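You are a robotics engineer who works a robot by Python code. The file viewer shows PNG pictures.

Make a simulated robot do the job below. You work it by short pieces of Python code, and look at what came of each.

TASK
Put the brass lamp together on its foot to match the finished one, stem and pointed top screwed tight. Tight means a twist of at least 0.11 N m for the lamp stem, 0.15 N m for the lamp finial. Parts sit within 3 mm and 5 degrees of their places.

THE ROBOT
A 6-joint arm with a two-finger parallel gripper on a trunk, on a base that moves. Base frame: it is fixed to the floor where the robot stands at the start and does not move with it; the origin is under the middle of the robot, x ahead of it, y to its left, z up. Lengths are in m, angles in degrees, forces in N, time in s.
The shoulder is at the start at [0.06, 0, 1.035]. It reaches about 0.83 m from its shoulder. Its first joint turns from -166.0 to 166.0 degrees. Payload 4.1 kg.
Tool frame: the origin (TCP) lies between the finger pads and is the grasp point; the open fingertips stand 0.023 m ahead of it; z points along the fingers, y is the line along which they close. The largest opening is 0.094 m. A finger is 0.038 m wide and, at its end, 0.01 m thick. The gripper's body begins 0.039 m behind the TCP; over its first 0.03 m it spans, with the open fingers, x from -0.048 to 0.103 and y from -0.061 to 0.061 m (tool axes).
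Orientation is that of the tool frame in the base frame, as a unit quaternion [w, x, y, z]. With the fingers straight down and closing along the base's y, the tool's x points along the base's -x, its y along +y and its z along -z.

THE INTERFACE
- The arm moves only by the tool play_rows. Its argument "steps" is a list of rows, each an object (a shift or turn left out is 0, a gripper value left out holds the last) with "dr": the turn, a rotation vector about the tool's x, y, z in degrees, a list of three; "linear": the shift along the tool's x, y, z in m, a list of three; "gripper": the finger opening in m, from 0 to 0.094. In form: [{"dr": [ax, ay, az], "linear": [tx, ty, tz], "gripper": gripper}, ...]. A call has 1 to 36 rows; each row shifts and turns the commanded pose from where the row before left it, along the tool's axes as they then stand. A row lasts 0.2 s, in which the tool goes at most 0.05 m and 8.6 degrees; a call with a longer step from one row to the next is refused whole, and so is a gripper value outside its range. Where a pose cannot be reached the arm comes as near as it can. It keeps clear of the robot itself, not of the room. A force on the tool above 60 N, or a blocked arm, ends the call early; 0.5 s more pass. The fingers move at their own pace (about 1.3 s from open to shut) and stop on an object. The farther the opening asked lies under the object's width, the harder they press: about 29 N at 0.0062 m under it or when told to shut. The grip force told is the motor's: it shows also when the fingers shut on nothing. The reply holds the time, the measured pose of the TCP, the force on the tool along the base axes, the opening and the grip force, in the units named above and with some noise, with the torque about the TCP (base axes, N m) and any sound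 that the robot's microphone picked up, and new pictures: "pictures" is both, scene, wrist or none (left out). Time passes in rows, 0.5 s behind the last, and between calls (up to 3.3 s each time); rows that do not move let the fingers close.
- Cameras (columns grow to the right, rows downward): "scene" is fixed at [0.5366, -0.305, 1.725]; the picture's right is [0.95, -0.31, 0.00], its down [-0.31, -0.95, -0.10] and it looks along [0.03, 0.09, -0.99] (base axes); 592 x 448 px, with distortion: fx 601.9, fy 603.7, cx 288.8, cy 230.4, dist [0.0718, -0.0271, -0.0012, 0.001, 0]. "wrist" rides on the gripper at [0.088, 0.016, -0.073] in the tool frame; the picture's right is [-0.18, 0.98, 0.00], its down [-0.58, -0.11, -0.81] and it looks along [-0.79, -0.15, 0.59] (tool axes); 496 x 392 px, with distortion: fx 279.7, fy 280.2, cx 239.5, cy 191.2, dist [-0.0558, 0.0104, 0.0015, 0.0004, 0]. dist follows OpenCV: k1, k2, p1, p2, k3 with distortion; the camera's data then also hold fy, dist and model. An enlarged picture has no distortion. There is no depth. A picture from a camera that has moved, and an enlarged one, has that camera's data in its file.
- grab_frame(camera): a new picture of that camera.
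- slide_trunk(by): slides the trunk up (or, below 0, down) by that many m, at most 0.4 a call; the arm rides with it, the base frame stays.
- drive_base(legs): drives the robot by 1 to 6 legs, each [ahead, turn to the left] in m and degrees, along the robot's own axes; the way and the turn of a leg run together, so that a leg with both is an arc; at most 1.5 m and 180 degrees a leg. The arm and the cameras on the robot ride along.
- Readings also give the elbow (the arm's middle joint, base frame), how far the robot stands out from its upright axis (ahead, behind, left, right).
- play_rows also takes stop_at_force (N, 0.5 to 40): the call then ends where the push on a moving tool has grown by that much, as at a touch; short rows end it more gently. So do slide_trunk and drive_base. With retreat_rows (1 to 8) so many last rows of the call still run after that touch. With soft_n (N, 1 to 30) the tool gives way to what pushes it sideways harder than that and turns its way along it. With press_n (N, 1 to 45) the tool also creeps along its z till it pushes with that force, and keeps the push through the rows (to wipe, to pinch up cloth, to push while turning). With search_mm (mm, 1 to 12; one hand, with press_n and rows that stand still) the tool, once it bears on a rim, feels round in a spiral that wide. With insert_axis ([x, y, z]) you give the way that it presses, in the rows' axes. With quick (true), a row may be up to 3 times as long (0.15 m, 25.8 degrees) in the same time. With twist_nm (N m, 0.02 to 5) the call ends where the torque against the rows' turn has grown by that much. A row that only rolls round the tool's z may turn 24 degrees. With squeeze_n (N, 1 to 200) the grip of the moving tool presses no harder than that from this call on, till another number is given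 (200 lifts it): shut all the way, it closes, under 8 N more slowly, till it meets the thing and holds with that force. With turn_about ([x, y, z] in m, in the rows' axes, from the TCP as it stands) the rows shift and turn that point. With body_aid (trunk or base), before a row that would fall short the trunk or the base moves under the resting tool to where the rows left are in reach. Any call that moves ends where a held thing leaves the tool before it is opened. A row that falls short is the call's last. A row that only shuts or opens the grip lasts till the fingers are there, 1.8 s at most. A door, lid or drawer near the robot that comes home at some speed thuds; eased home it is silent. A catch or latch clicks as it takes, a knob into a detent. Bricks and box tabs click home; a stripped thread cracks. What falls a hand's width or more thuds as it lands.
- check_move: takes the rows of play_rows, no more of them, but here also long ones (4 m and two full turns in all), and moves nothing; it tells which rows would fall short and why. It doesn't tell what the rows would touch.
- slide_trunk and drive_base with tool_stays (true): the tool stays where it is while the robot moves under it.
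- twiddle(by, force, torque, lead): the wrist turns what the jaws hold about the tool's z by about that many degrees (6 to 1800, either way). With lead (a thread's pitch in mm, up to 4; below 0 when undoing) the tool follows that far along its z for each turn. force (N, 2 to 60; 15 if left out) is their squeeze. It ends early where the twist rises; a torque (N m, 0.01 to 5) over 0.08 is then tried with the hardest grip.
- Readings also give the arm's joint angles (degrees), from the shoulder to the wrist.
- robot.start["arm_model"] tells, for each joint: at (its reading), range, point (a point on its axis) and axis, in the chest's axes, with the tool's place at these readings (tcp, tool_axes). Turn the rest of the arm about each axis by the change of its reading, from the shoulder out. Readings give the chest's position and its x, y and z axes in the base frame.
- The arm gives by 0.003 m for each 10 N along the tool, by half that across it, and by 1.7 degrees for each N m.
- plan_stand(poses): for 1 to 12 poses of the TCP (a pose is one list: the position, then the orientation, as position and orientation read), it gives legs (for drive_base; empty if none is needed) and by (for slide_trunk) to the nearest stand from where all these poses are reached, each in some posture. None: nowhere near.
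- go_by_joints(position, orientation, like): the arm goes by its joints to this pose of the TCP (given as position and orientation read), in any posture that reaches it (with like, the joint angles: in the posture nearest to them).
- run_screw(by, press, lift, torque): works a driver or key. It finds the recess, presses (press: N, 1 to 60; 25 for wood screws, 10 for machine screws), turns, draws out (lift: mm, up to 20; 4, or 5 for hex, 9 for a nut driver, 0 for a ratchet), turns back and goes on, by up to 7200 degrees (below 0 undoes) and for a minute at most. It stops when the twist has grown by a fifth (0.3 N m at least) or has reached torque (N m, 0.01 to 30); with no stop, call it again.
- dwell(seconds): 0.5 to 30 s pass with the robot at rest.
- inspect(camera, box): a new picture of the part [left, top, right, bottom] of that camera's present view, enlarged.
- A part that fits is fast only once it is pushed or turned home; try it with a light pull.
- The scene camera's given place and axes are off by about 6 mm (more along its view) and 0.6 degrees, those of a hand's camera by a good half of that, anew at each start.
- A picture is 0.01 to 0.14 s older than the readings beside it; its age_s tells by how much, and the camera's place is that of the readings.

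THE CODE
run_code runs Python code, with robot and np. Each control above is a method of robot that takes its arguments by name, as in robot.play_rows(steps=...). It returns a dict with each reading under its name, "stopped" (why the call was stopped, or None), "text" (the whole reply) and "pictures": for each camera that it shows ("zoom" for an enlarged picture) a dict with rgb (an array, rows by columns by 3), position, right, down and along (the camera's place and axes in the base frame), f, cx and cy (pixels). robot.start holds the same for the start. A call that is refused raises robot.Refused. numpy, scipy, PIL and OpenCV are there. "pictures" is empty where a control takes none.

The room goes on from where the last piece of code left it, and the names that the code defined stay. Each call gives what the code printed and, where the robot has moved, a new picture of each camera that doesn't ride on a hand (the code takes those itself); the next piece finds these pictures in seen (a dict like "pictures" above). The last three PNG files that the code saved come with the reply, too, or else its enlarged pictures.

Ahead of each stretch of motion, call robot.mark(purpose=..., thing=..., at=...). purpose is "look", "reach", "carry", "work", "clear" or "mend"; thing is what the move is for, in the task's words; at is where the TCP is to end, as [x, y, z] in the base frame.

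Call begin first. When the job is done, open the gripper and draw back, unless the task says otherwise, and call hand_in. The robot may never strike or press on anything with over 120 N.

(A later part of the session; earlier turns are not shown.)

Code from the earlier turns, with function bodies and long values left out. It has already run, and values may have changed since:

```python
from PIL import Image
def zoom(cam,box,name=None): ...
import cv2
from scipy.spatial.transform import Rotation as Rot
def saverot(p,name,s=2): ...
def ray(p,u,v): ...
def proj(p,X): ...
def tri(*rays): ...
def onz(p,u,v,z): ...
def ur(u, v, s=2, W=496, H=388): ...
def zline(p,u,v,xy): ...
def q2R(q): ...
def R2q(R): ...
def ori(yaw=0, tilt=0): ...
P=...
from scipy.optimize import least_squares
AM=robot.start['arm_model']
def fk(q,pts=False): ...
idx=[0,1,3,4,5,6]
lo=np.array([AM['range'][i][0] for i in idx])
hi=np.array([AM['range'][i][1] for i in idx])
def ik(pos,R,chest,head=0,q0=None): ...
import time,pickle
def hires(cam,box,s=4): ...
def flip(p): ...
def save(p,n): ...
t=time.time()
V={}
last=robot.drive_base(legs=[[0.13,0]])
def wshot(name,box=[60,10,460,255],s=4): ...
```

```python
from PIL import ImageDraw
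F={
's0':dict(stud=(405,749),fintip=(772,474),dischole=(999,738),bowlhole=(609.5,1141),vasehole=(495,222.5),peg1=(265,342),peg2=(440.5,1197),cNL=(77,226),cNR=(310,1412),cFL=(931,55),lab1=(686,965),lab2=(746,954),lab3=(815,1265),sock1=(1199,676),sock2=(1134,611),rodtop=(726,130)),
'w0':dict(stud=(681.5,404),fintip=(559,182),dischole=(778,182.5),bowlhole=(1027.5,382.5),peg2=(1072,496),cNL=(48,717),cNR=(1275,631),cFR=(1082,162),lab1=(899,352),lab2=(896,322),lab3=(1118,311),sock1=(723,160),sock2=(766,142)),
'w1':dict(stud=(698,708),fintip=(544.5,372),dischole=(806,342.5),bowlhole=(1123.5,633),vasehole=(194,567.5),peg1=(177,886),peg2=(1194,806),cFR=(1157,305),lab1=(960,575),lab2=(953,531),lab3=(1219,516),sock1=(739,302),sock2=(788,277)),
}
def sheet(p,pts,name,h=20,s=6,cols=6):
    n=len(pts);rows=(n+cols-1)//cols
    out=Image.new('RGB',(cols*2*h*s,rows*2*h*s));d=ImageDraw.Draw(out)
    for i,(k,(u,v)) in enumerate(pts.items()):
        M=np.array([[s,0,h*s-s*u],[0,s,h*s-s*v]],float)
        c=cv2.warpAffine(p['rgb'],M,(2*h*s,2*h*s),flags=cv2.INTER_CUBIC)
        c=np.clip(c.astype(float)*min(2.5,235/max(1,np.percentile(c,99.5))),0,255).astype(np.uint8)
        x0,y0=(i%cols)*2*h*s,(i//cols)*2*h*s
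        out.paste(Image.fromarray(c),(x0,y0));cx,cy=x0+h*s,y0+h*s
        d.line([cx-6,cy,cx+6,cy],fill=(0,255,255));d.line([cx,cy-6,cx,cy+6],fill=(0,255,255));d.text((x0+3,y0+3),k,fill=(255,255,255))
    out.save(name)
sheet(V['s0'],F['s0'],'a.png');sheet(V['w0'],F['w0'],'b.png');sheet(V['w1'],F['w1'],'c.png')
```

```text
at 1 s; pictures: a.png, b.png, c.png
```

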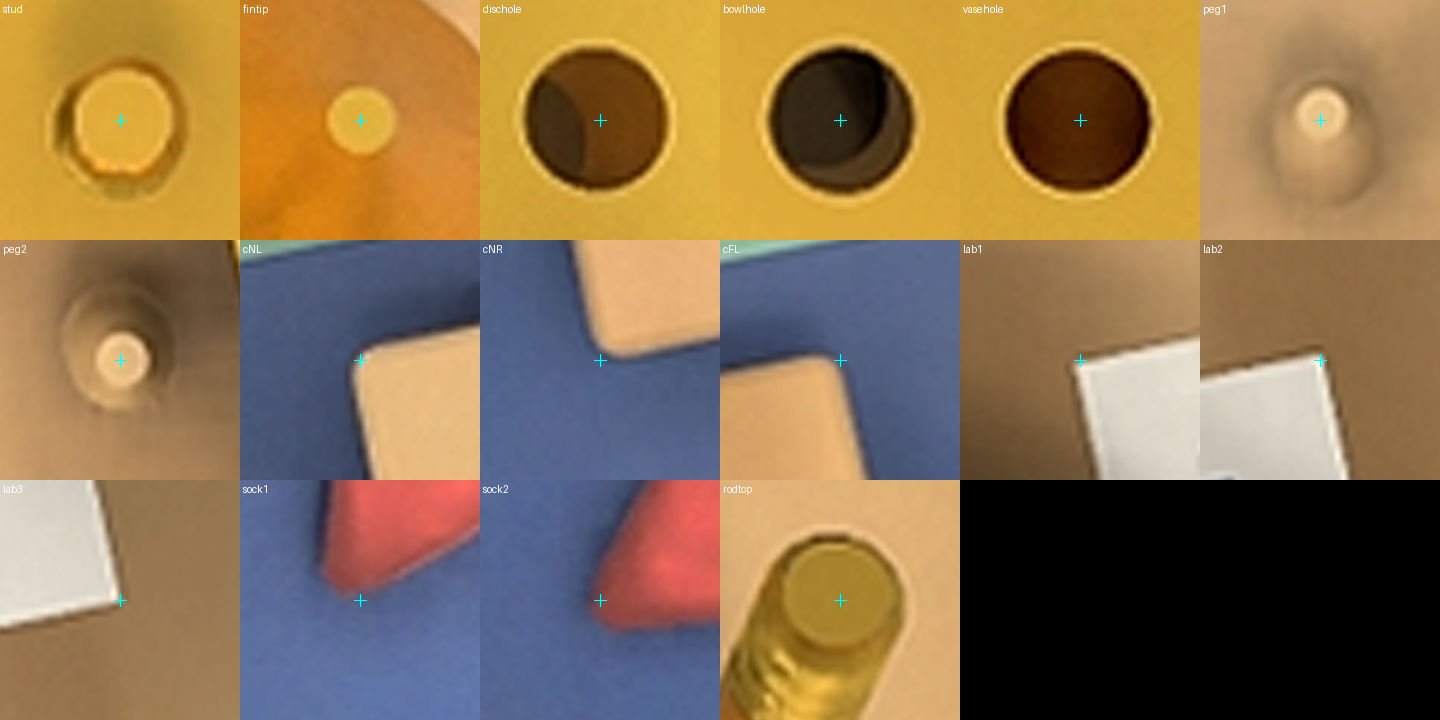

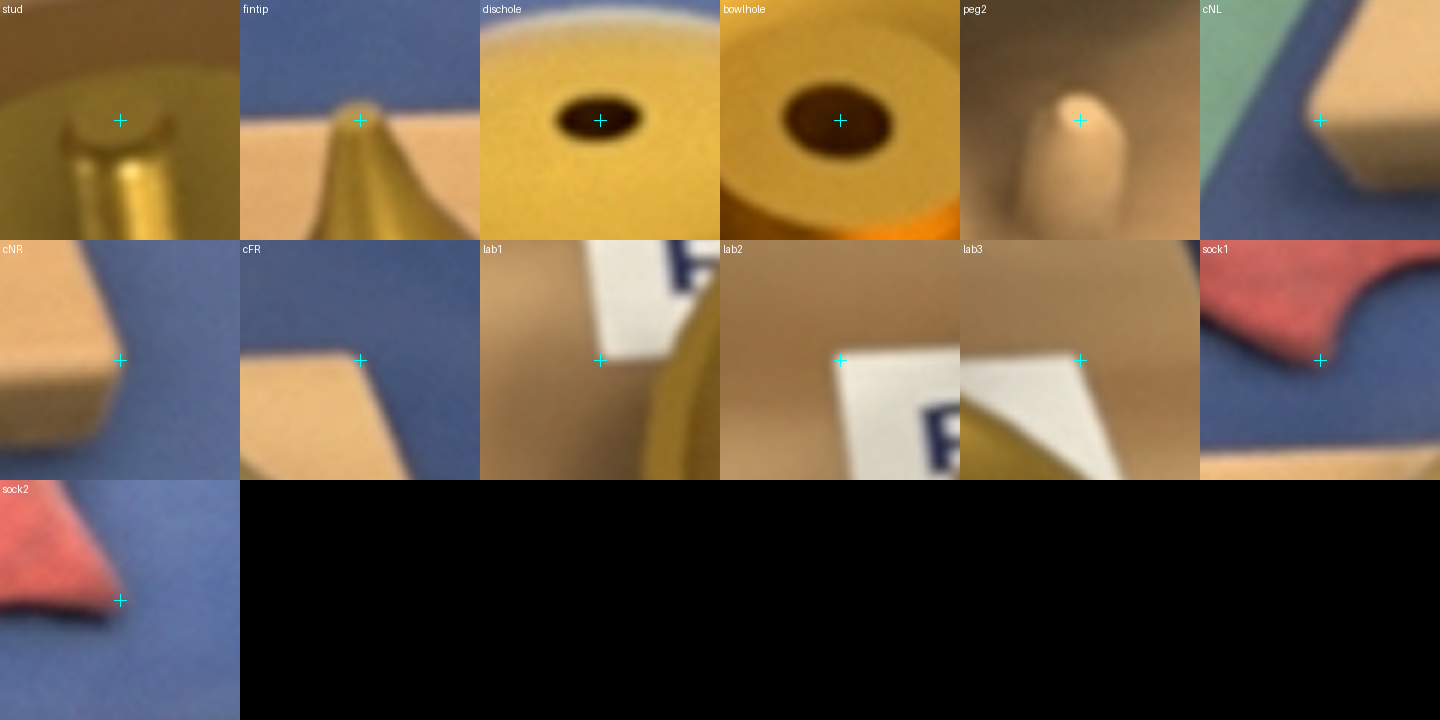

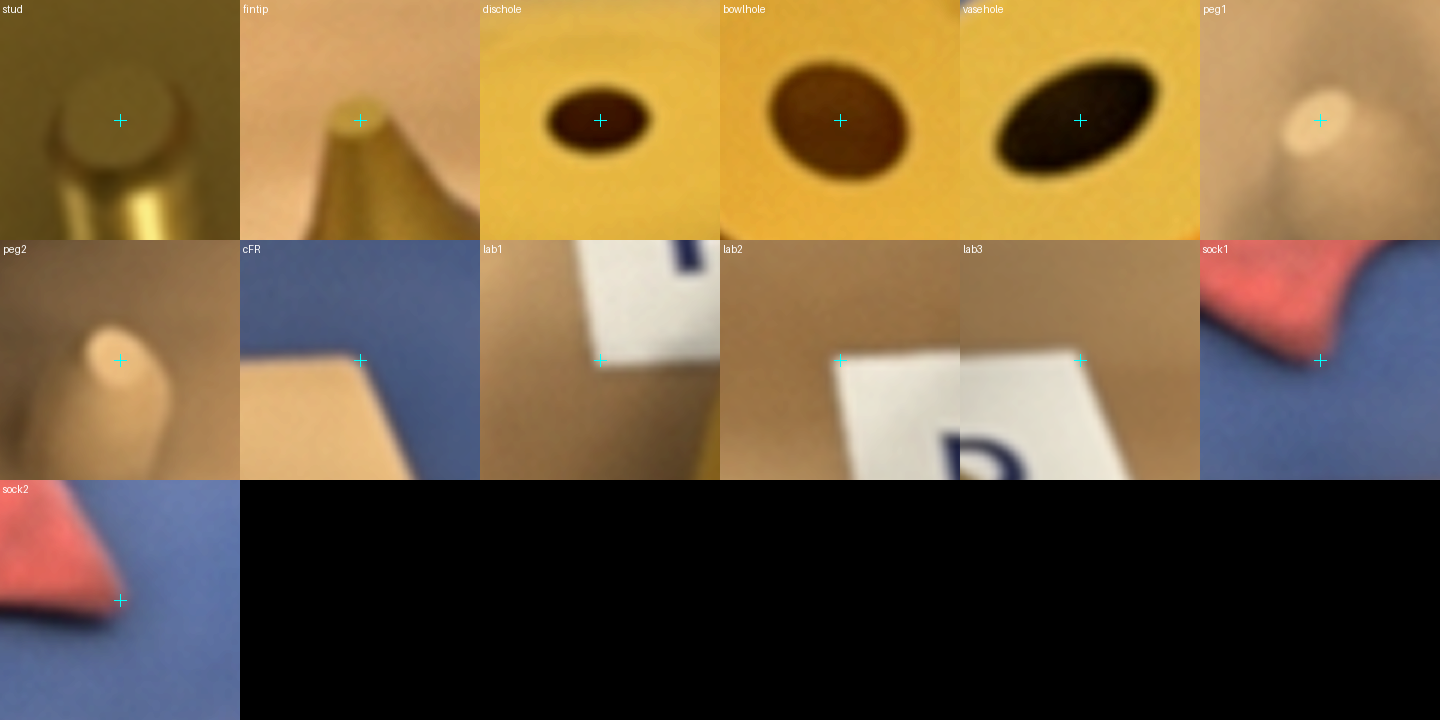

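```python
def adj(v,**k):
    for n,(a,b) in k.items():
        u,w=F[v][n];F[v][n]=(u+a/6,w+b/6)
adj('s0',stud=(3,-3),fintip=(2,1),dischole=(-4,-1),bowlhole=(2,0),vasehole=(-2,1),peg1=(2,-8),peg2=(2,0),cNL=(-9,-6),cNR=(0,2),cFL=(-3,-7),lab1=(-5,4),lab2=(3,-6),lab3=(1,2),rodtop=(-4,-5))
adj('w0',stud=(-3,-3),fintip=(-4,-4),dischole=(-1,-2),bowlhole=(-2,1),peg2=(-2,-7),cNL=(-20,3),cNR=(6,6),cFR=(-4,-7),lab1=(0,2),lab2=(-7,-9),lab3=(-2,-8))
adj('w1',stud=(-2,-3),fintip=(-2,-3),dischole=(-2,1),bowlhole=(-2,2),vasehole=(-3,-1),peg1=(-2,2),peg2=(-4,-2),cFR=(-2,-4),lab1=(-5,8),lab2=(-8,-5),lab3=(-3,-11))
for v in F:
    for n in ('sock1','sock2'): F[v].pop(n,None)
# nominal mount from the readings
def camR(p):
    s=-1 if p.get('flipped') else 1
    M=np.stack([s*p['right'],s*p['down'],p['along']],1);U,_,Vt=np.linalg.svd(M);return U@Vt
for v in ('w0','w1'):
    Rt=q2R(V[v]['q']);print(Rt.T@(V[v]['position']-V[v]['tcp']),'\n',(Rt.T@camR(V[v])).T)
E={}  # view -> circle name -> edge points
def edges(p,c,r,ang=(0,360),n=60,w=5,sign=0,nrm=None,ch=None):
    th=np.radians(np.linspace(ang[0],ang[1],n,endpoint=False))
    a,b=np.array([1.,0,0]),np.array([0,1.,0])
    C=lambda t:np.array(c)+r*(np.outer(np.cos(t),a)+np.outer(np.sin(t),b))
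    u=proj(p,C(th));t=proj(p,C(th+1e-3))-u;t/=np.linalg.norm(t,axis=1)[:,None];nn=np.stack([t[:,1],-t[:,0]],1)
    nn*=np.sign(np.sum(nn*(u-proj(p,c)),1))[:,None]
    s=np.arange(-w,w+.01,0.25);im=cv2.GaussianBlur(p['rgb'].astype(np.float32),(0,0),0.8);out=[]
    for ui,ni in zip(u,nn):
        q=(ui+s[:,None]*ni).astype(np.float32)
        if q.min()<2 or q[:,0].max()>im.shape[1]-3 or q[:,1].max()>im.shape[0]-3: continue
        pr=cv2.remap(im,q[None,:,0],q[None,:,1],cv2.INTER_CUBIC)[0]
        g=np.gradient(pr,axis=0);m=np.linalg.norm(g,axis=1) if sign==0 else sign*g.sum(1)
        m=np.convolve(m,np.ones(5)/5,'same');i=m.argmax()
        if 2<i<len(s)-3 and m[i]>0.5: out.append(ui+s[i]*ni)
    return np.array(out)
def rays(p,uv):
    d=((uv[:,0]-p['cx'])/p['f'])[:,None]*p['right']+((uv[:,1]-p['cy'])/p['f'])[:,None]*p['down']+p['along'];return d
def cres(p,uv,c,r):
    d=rays(p,uv);X=p['position']+d*((c[2]-p['position'][2])/d[:,2])[:,None]
    th=np.arctan2(X[:,1]-c[1],X[:,0]-c[0]);C=lambda t:c+r*np.stack([np.cos(t),np.sin(t),0*t],1)
    u=proj(p,C(th));t=proj(p,C(th+1e-3))-u;t/=np.linalg.norm(t,axis=1)[:,None]
    return (uv-u)[:,0]*t[:,1]-(uv-u)[:,1]*t[:,0]
CAL=dict(w=np.zeros(7),s=np.zeros(7))
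def corr(p,name=None,cal=None):
    cal=cal or CAL;q=dict(p)
    if p['cam']=='scene':
        x=cal['s'];R=Rot.from_rotvec(x[3:6]).as_matrix();q['position']=p['position']+x[:3]
    else:
        x=cal['w'];Rt=q2R(p['q']);R=Rot.from_rotvec(Rt@x[3:6]).as_matrix();pos=p['position']+Rt@x[:3]
        if name in cal:
            y=cal[name];Rn=Rot.from_rotvec(y[3:6]).as_matrix();pos=p['tcp']+y[:3]+Rn@(pos-p['tcp']);R=Rn@R
        q['position']=pos
    for k in ('right','down','along'): q[k]=R@p[k]
    q['f']=p['f']*(1+x[6]);return q
PT={};CI={}
def ba(extra=None,verbose=True):
    views=sorted(set(F)|set(E));wv=[v for v in views if V[v]['cam']=='wrist']
    names=sorted({n for v in F for n in F[v] if sum(n in F[u] for u in F)>1})
    for n in names:
        if n not in PT: PT[n]=tri(*[ray(corr(V[v],v),*F[v][n]) for v in F if n in F[v]])[0]
    cn=sorted({n for v in E for n in E[v] if sum(n in E[u] for u in E)>1})
    blocks=[('c','w',CAL['w']),('c','s',CAL['s'])]+[('c',v,CAL.get(v,np.zeros(6))) for v in wv]+[('p',n,PT[n]) for n in names]+[('o',n,CI[n]) for n in cn]
    def unpack(x):
        D={'c':{},'p':{},'o':{}};i=0
        for a,n,val in blocks: D[a][n]=x[i:i+len(val)];i+=len(val)
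        return D
    rd=np.radians
    def f(x,rep=False):
        D=unpack(x);c=D['c']
        R=[c['w']/np.r_[[.003]*3,[rd(.35)]*3,.003],c['s']/np.r_[.006,.006,.012,[rd(.6)]*3,.003]]
        R+=[c[v]/np.r_[[.0003]*3,[rd(.1)]*3] for v in wv]
        for v in views:
            p=corr(V[v],v,c)
            for n,uv in F.get(v,{}).items():
                if n in D['p']:
                    e=proj(p,D['p'][n])[0]-uv;R.append(e/0.6)
                    if rep and abs(e).max()>1: print('  big',v,n,e)
            for n,uv in E.get(v,{}).items():
                if n in D['o']:
                    e=cres(p,uv,D['o'][n][:3],D['o'][n][3])
                    if rep: print('  ',v,n,len(e),'mad',round(np.median(abs(e)),2))
                    e=np.sign(e)*np.sqrt(np.log1p((e/0.7)**2))*0.7;R.append(e/0.6*np.sqrt(8/len(e)))
        zs=[D['p'][n][2] for n in ('cNL','cNR','cFR','cFL') if n in D['p']];R.append((np.array(zs)-np.mean(zs))/0.0003)
        if extra: R.append(extra(D))
        return np.concatenate(R)
    x0=np.concatenate([b[2] for b in blocks]);s=least_squares(f,x0,x_scale=1e-3,max_nfev=40)
    D=unpack(s.x);SD=unpack(np.sqrt(np.diag(np.linalg.pinv(s.jac.T@s.jac))))
    CAL.update(D['c']);PT.update(D['p']);CI.update(D['o']);f(s.x,verbose)
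    print('cost',s.cost)
    for k,x in D['c'].items(): print(k,np.round(x[:3]*1e3,2),np.round(np.degrees(x[3:6]),3),x[6:],'sd',np.round(SD['c'][k][:3]*1e3,2))
    for a in 'po':
        for k,x in D[a].items(): print(k,x,np.round(SD[a][k]*1e3,1))
ba()
```

```text
[ 0.0889  0.0153 -0.0734] 
 [[-0.1821  0.9833  0.0009]
 [-0.583  -0.1073 -0.8054]
 [-0.7918 -0.1472  0.5928]]
[ 0.0892  0.0162 -0.0737] 
 [[-0.1807  0.9835  0.0002]
 [-0.5832 -0.107  -0.8053]
 [-0.792  -0.1456  0.5929]]
cost 3.4868318474859348
w [-0.3   1.08  0.25] [0.134 0.03  0.232] [0.0007] sd [2.81 2.73 2.92]
s [-1.29 -4.34  3.85] [ 0.472 -0.319  0.078] [-0.0003] sd [4.28 3.33 4.99]
w0 [ 0.01 -0.08  0.05] [-0.022 -0.004 -0.006] [] sd [0.3  0.29 0.28]
w1 [-0.    0.09 -0.06] [ 0.01   0.007 -0.015] [] sd [0.3  0.29 0.28]
bowlhole [ 0.5944 -0.4211  0.8095] [3.7 3.2 3.7]
cFR [ 0.8035 -0.5225  0.7926] [5.4 4.  3.7]
cNL [ 0.5072 -0.0168  0.7926] [3.7 3.5 3.7]
cNR [ 0.4556 -0.4837  0.7926] [3.6 3.3 3.7]
dischole [ 0.7832 -0.323   0.8136] [4.4 3.4 4. ]
fintip [ 0.7225 -0.2066  0.8679] [3.9 3.3 3.6]
lab1 [ 0.6443 -0.3689  0.7934] [3.9 3.3 3.8]
lab2 [ 0.6682 -0.3715  0.7943] [4.  3.3 3.9]
lab3 [ 0.6548 -0.4912  0.7943] [4.  3.5 3.9]
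peg1 [ 0.5645 -0.088   0.8054] [3.7 3.4 3.8]
peg2 [ 0.5276 -0.4215  0.8055] [3.6 3.2 3.7]
stud [ 0.5656 -0.2597  0.8535] [3.5 3.1 3.5]
vasehole [ 0.6585 -0.0821  0.85  ] [3.8 3.5 3.6]
at 1 s; pictures: none, as the robot has not moved
```

```python
from scipy.spatial.transform import Slerp
def cur(): return np.array(last['position'],float),q2R(last['orientation'])
def to_rows(p0,R0,Ps,Rs,G=None):
    rows=[];p,R=np.array(p0),R0
    for i,(pn,Rn) in enumerate(zip(Ps,Rs)):
        row=dict(linear=[float(x) for x in R.T@(pn-p)],dr=[float(x) for x in np.degrees(Rot.from_matrix(R.T@Rn).as_rotvec())])
        if G is not None and G[i] is not None: row['gripper']=float(G[i])
        rows.append(row);p,R=pn,Rn
    return rows
def plan(way,R1=None,grip=None,v=0.042,w=7.5,rot=(0,1),gfrac=0.0,rad=0.05,start=None,nmin=2):
    """smooth path through waypoints (corners rounded), eased in and out"""
    p0,R0=start or cur();R1=R0 if R1 is None else R1
    W=[p0]+[np.array(x,float) for x in way];pts=[W[0]]
    for i in range(1,len(W)-1):
        a,b,c=W[i-1],W[i],W[i+1];la,lc=np.linalg.norm(a-b),np.linalg.norm(c-b)
        rr=rad[i-1] if np.iterable(rad) else rad
        ra=min(rr,la*(0.9 if i==1 else 0.5));rc=min(rr,lc*(0.9 if i==len(W)-2 else 0.5))
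        A=b+(a-b)/la*ra;C=b+(c-b)/lc*rc
        pts+=[(1-t)**2*A+2*t*(1-t)*b+t*t*C for t in np.linspace(0,1,15)]
    pts=np.array(pts+[W[-1]]);s=np.r_[0,np.cumsum(np.linalg.norm(np.diff(pts,axis=0),axis=1)+1e-9)];L=s[-1]
    rv=Rot.from_matrix(R0.T@R1).as_rotvec()
    def ease(t,a):
        t=np.clip(t,0,1);vm=1/(1-a)
        return np.where(t<a,vm*t*t/(2*a),np.where(t>1-a,1-vm*(1-t)**2/(2*a),vm*(t-a/2)))
    for n in range(nmin,37):
        t=np.arange(1,n+1)/n;u=ease(t,min(0.5,2.0/n))
        Ps=np.stack([np.interp(u*L,s,pts[:,k]) for k in range(3)],1)
        ur_=ease((u-rot[0])/(rot[1]-rot[0]),0.1)
        Rs=[R0@Rot.from_rotvec(rv*x).as_matrix() for x in ur_]
        G=[grip if (grip is not None and x>=gfrac) else None for x in t]
        rows=to_rows(p0,R0,Ps,Rs,G)
        if max(np.linalg.norm(r['linear']) for r in rows)<=v and max(np.linalg.norm(r['dr']) for r in rows)<=w:
            plan.Ps,plan.Rs=Ps,Rs;return rows
    raise ValueError('too long')
def play(rows,quiet=False,**k):
    global last
    last=robot.play_rows(steps=rows,**k)
    if not quiet: print('\n'.join(l for l in last['text'].split('\n') if not l.startswith(('stands','chest axes','robot x','trunk','elbow'))))
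    return last
rows=plan([[0.70,-0.124,1.07],[0.722,-0.109,1.015]],ori(-90))
print(len(rows),robot.check_move(steps=rows)['text'])
robot.mark(purpose='reach',thing='lamp stem',at=[0.722,-0.109,0.945])
play(rows)
save(wshot('w2',[40,0,480,255]),'a.png')
```

```text
16 every row is in reach
clock: 5.0
position: [0.7226, -0.107, 1.0129]
orientation: [-0.001, 0.706, 0.709, -0.002]
wrist_force: [0.3, 0.5, 0.2]
ft_torque: [-0.01, 0.03, 0.01]
width: 0.0941
grasp_force: 0.1
joint angles: [11.3, 35.8, 0.0, 73.3, -0.2, 71.0, 78.4]
joints allow a turn about the tool's z of: [90.0, -250.0]
chest position: [0.1304, 0.0002, 1.035]
at 5 s; pictures: scene, a.png
```

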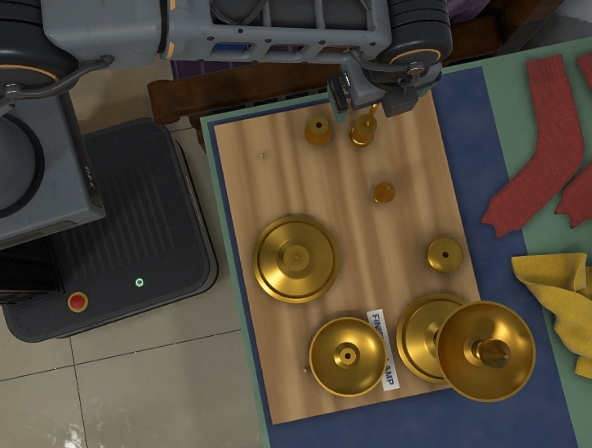

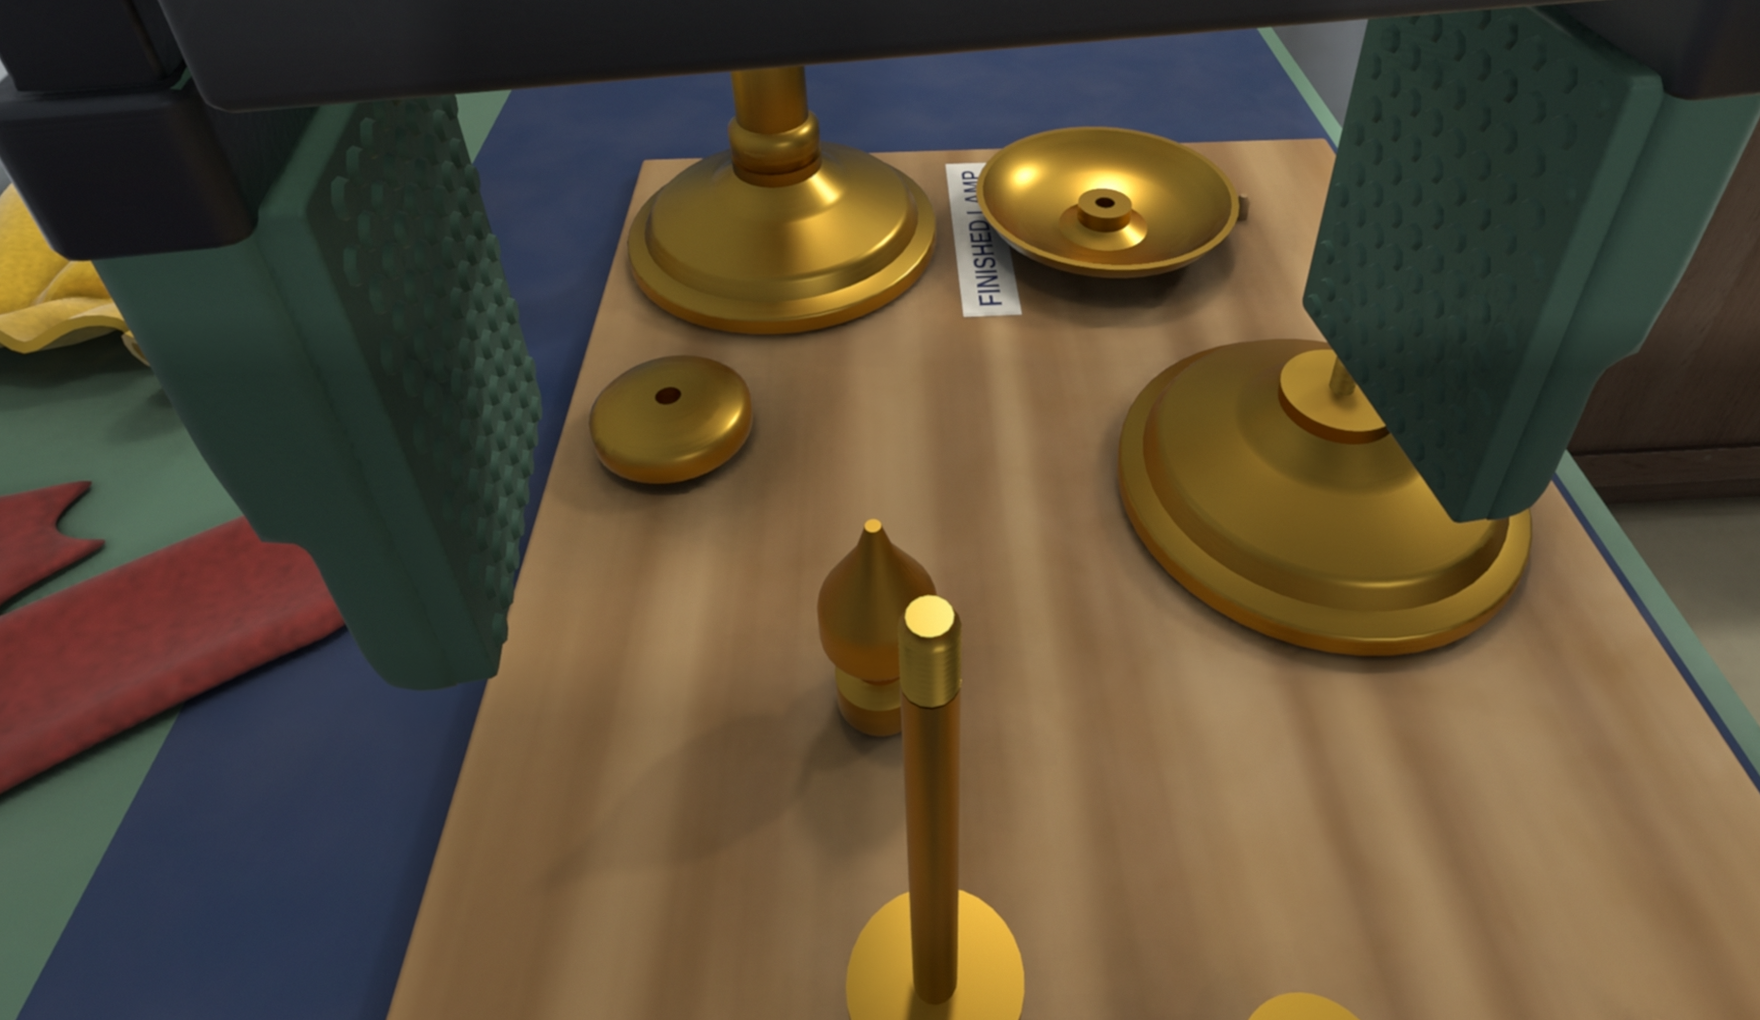

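```python
F['w2']=dict(fintip=(872.7,525),dischole=(667.5,395),bowlhole=(1104.5,202),cFR=(643,159),cNR=(1323,138.5),lab1=(1021.5,314.5),lab2=(963.5,316.5),lab3=(945.5,164),rodtop=(929,616))
sheet(V['w2'],F['w2'],'a.png',h=30,s=4)
ba()
Rt=q2R(V['w2']['q']);print(Rt.T@(V['w2']['position']-V['w2']['tcp']),'\n',(Rt.T@camR(V['w2'])).T)
V['s2']=hires('scene',[310,40,450,150],6);save(V['s2'],'b.png')
p=flip(hires('wrist',[225,65,275,115],6));Image.fromarray(p['rgb']).resize((900,900),Image.LANCZOS).save('c.png')
```

```text
cost 8.322444735767329
w [-1.47  0.47  0.33] [0.143 0.07  0.247] [-0.0005] sd [1.6  1.32 2.92]
s [ 1.78 -5.11  5.02] [ 0.476 -0.18   0.059] [0.0001] sd [2.64 2.19 4.55]
w0 [-0.01 -0.08  0.1 ] [-0.015 -0.005 -0.008] [] sd [0.29 0.29 0.27]
w1 [ 0.02  0.1  -0.08] [ 0.019 -0.004 -0.027] [] sd [0.28 0.28 0.27]
w2 [-0.01 -0.01 -0.03] [0.016 0.017 0.013] [] sd [0.3  0.3  0.29]
bowlhole [ 0.5952 -0.4219  0.8092] [0.6 0.7 3.3]
cFR [ 0.8043 -0.5235  0.7924] [1.2 1.3 3.4]
cNL [ 0.5081 -0.0171  0.7923] [1.5 1.6 3.4]
cNR [ 0.4564 -0.4847  0.7922] [1.  1.1 3.3]
dischole [ 0.7843 -0.3238  0.8131] [0.8 0.8 3.3]
fintip [ 0.7237 -0.2071  0.8673] [0.8 0.9 3.2]
lab1 [ 0.645  -0.3696  0.7931] [0.5 0.6 3.4]
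lab2 [ 0.6691 -0.3722  0.7937] [0.6 0.6 3.4]
lab3 [ 0.6557 -0.4921  0.7935] [0.7 0.9 3.4]
peg1 [ 0.5655 -0.0884  0.8051] [1.2 1.3 3.5]
peg2 [ 0.5284 -0.4223  0.8051] [0.8 0.8 3.3]
rodtop [ 0.7249 -0.1066  0.9674] [1.1 1.2 3.1]
stud [ 0.5666 -0.2603  0.853 ] [0.8 0.7 3.3]
vasehole [ 0.6596 -0.0825  0.8496] [1.2 1.3 3.3]
[ 0.0872  0.0147 -0.0744] 
 [[-0.1831  0.9831  0.0008]
 [-0.5812 -0.1076 -0.8066]
 [-0.7929 -0.1482  0.5911]]
at 5 s; pictures: a.png, b.png, c.png
```

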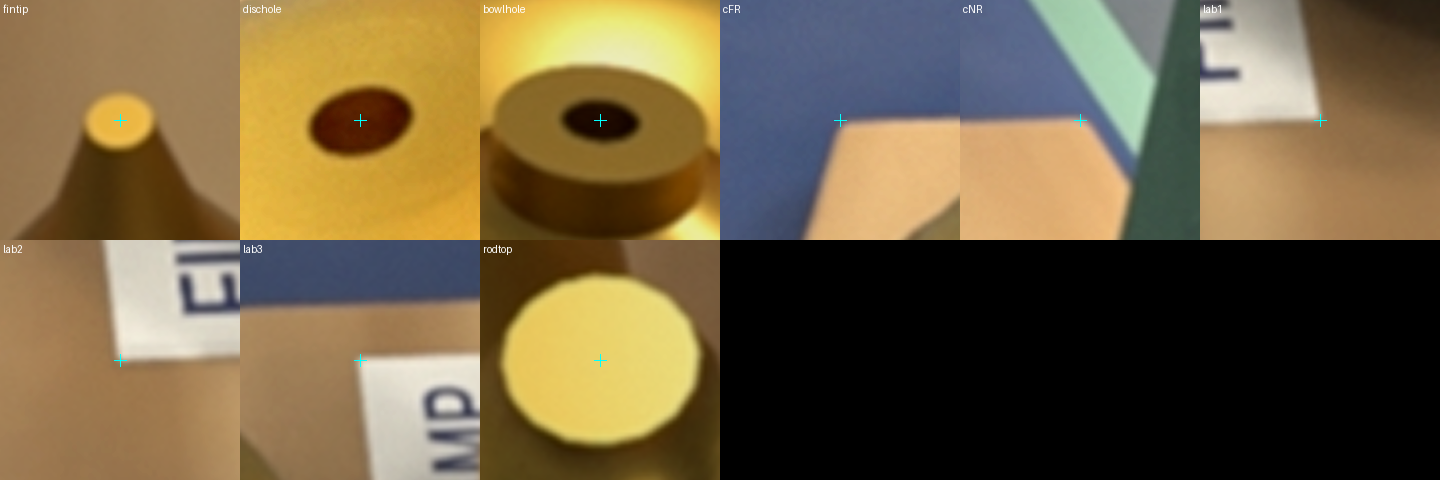

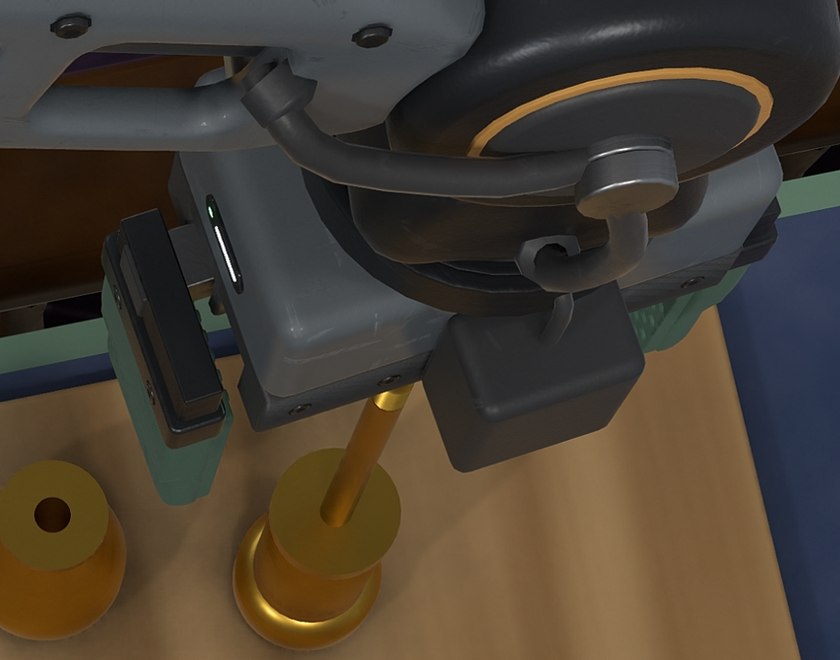

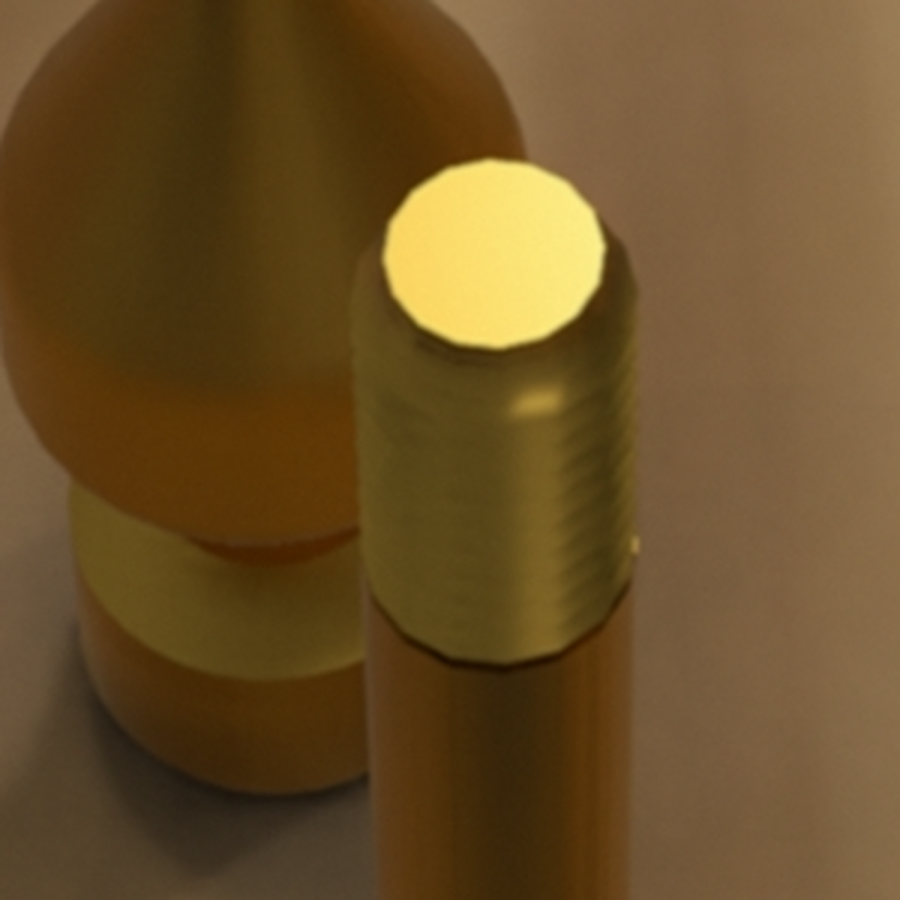

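```python
r=robot.grab_frame(camera='wrist');print(r.keys());p=r['pictures']['wrist'];print(p['position'],p['right'],p['down'],p['along']);print(V['w2']['position'],V['w2']['sd'],V['w2']['right'],V['w2']['along'])
print({k:v for k,v in r.items() if k not in('pictures','text')})
a,b=fk(last['joint angles']);print(np.array(last['chest axes']).T@a+last['chest position'],R2q(np.array(last['chest axes']).T@b))
def overlay(p,circs,name,crop=None,s=1,pts=None):
    im=Image.fromarray(p['rgb']);l,t=0,0
    if crop: im=im.crop(crop);l,t=crop[:2]
    im=im.resize((int(im.width*s),int(im.height*s)),Image.LANCZOS);d=ImageDraw.Draw(im)
    th=np.linspace(0,2*np.pi,73)
    for c in circs:
        u=proj(p,np.array(c[:3])+c[3]*np.stack([np.cos(th),np.sin(th),0*th],1));u=(u-[l,t]+0.5)*s-0.5
        for x,y in u: d.ellipse([x-.6,y-.6,x+.6,y+.6],fill=(0,255,255))
    if pts is not None:
        for x,y in (np.array(pts)-[l,t]+0.5)*s-0.5: d.ellipse([x-1.5,y-1.5,x+1.5,y+1.5],fill=(255,0,255))
    if name: im.save(name)
    return im
cv=lambda v:corr(V[v],v)
print('foottop',tri(ray(cv('s0'),405.5,751.5),ray(cv('w1'),701.5,733)))
print('footrim',tri(ray(cv('s0'),404,758),ray(cv('w0'),690,490)))
print('bowlrim',tri(ray(cv('s0'),612,1144),ray(cv('w1'),1127,630)))
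print('flange',tri(ray(cv('s0'),683.5,220),ray(cv('w2'),935,979)))
CI.update(foottop=np.array([0.5666,-0.2603,0.840,0.0188]),bowlrim=np.array([0.5952,-0.4219,0.814,0.0592]),boss=np.array([0.5952,-0.4219,0.8092,0.0122]),flange=np.array([0.7249,-0.1066,0.864,0.016]),vasetop=np.array([0.6596,-0.0825,0.8496,0.0139]))
overlay(cv('w2'),CI.values(),'a.png');overlay(cv('w1'),CI.values(),'b.png');overlay(cv('s0'),CI.values(),'c.png')
```

```text
dict_keys(['stopped', 'text', 'taken', 'pictures'])
[ 0.7372 -0.0196  1.0871] [ 0.9838 -0.179  -0.0047] [-0.1017 -0.5805  0.8079] [-0.1473 -0.7944 -0.5894]
[ 0.7372 -0.0196  1.0871] [0. 0. 0.] [-0.9838  0.179   0.0047] [-0.1473 -0.7944 -0.5894]
{'stopped': None, 'taken': ''}
[ 0.7214 -0.1074  1.014 ] [0.00019978670204204028, 0.7053420623200211, 0.7088644695357488, -0.0019232881257869696]
foottop (array([ 0.5668, -0.2603,  0.838 ]), [7.694118405353222e-05, 7.694118405347829e-05])
footrim (array([ 0.5667, -0.2597,  0.7998]), [0.0007334764008294143, 0.0007334764008294787])
bowlrim (array([ 0.5956, -0.4233,  0.8103]), [0.0002066885675800535, 0.00020668856758026196])
flange (array([ 0.7249, -0.1062,  0.8613]), [1.549894209204165e-05, 1.549894209198562e-05])
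at 5 s; pictures: a.png, b.png, c.png
```

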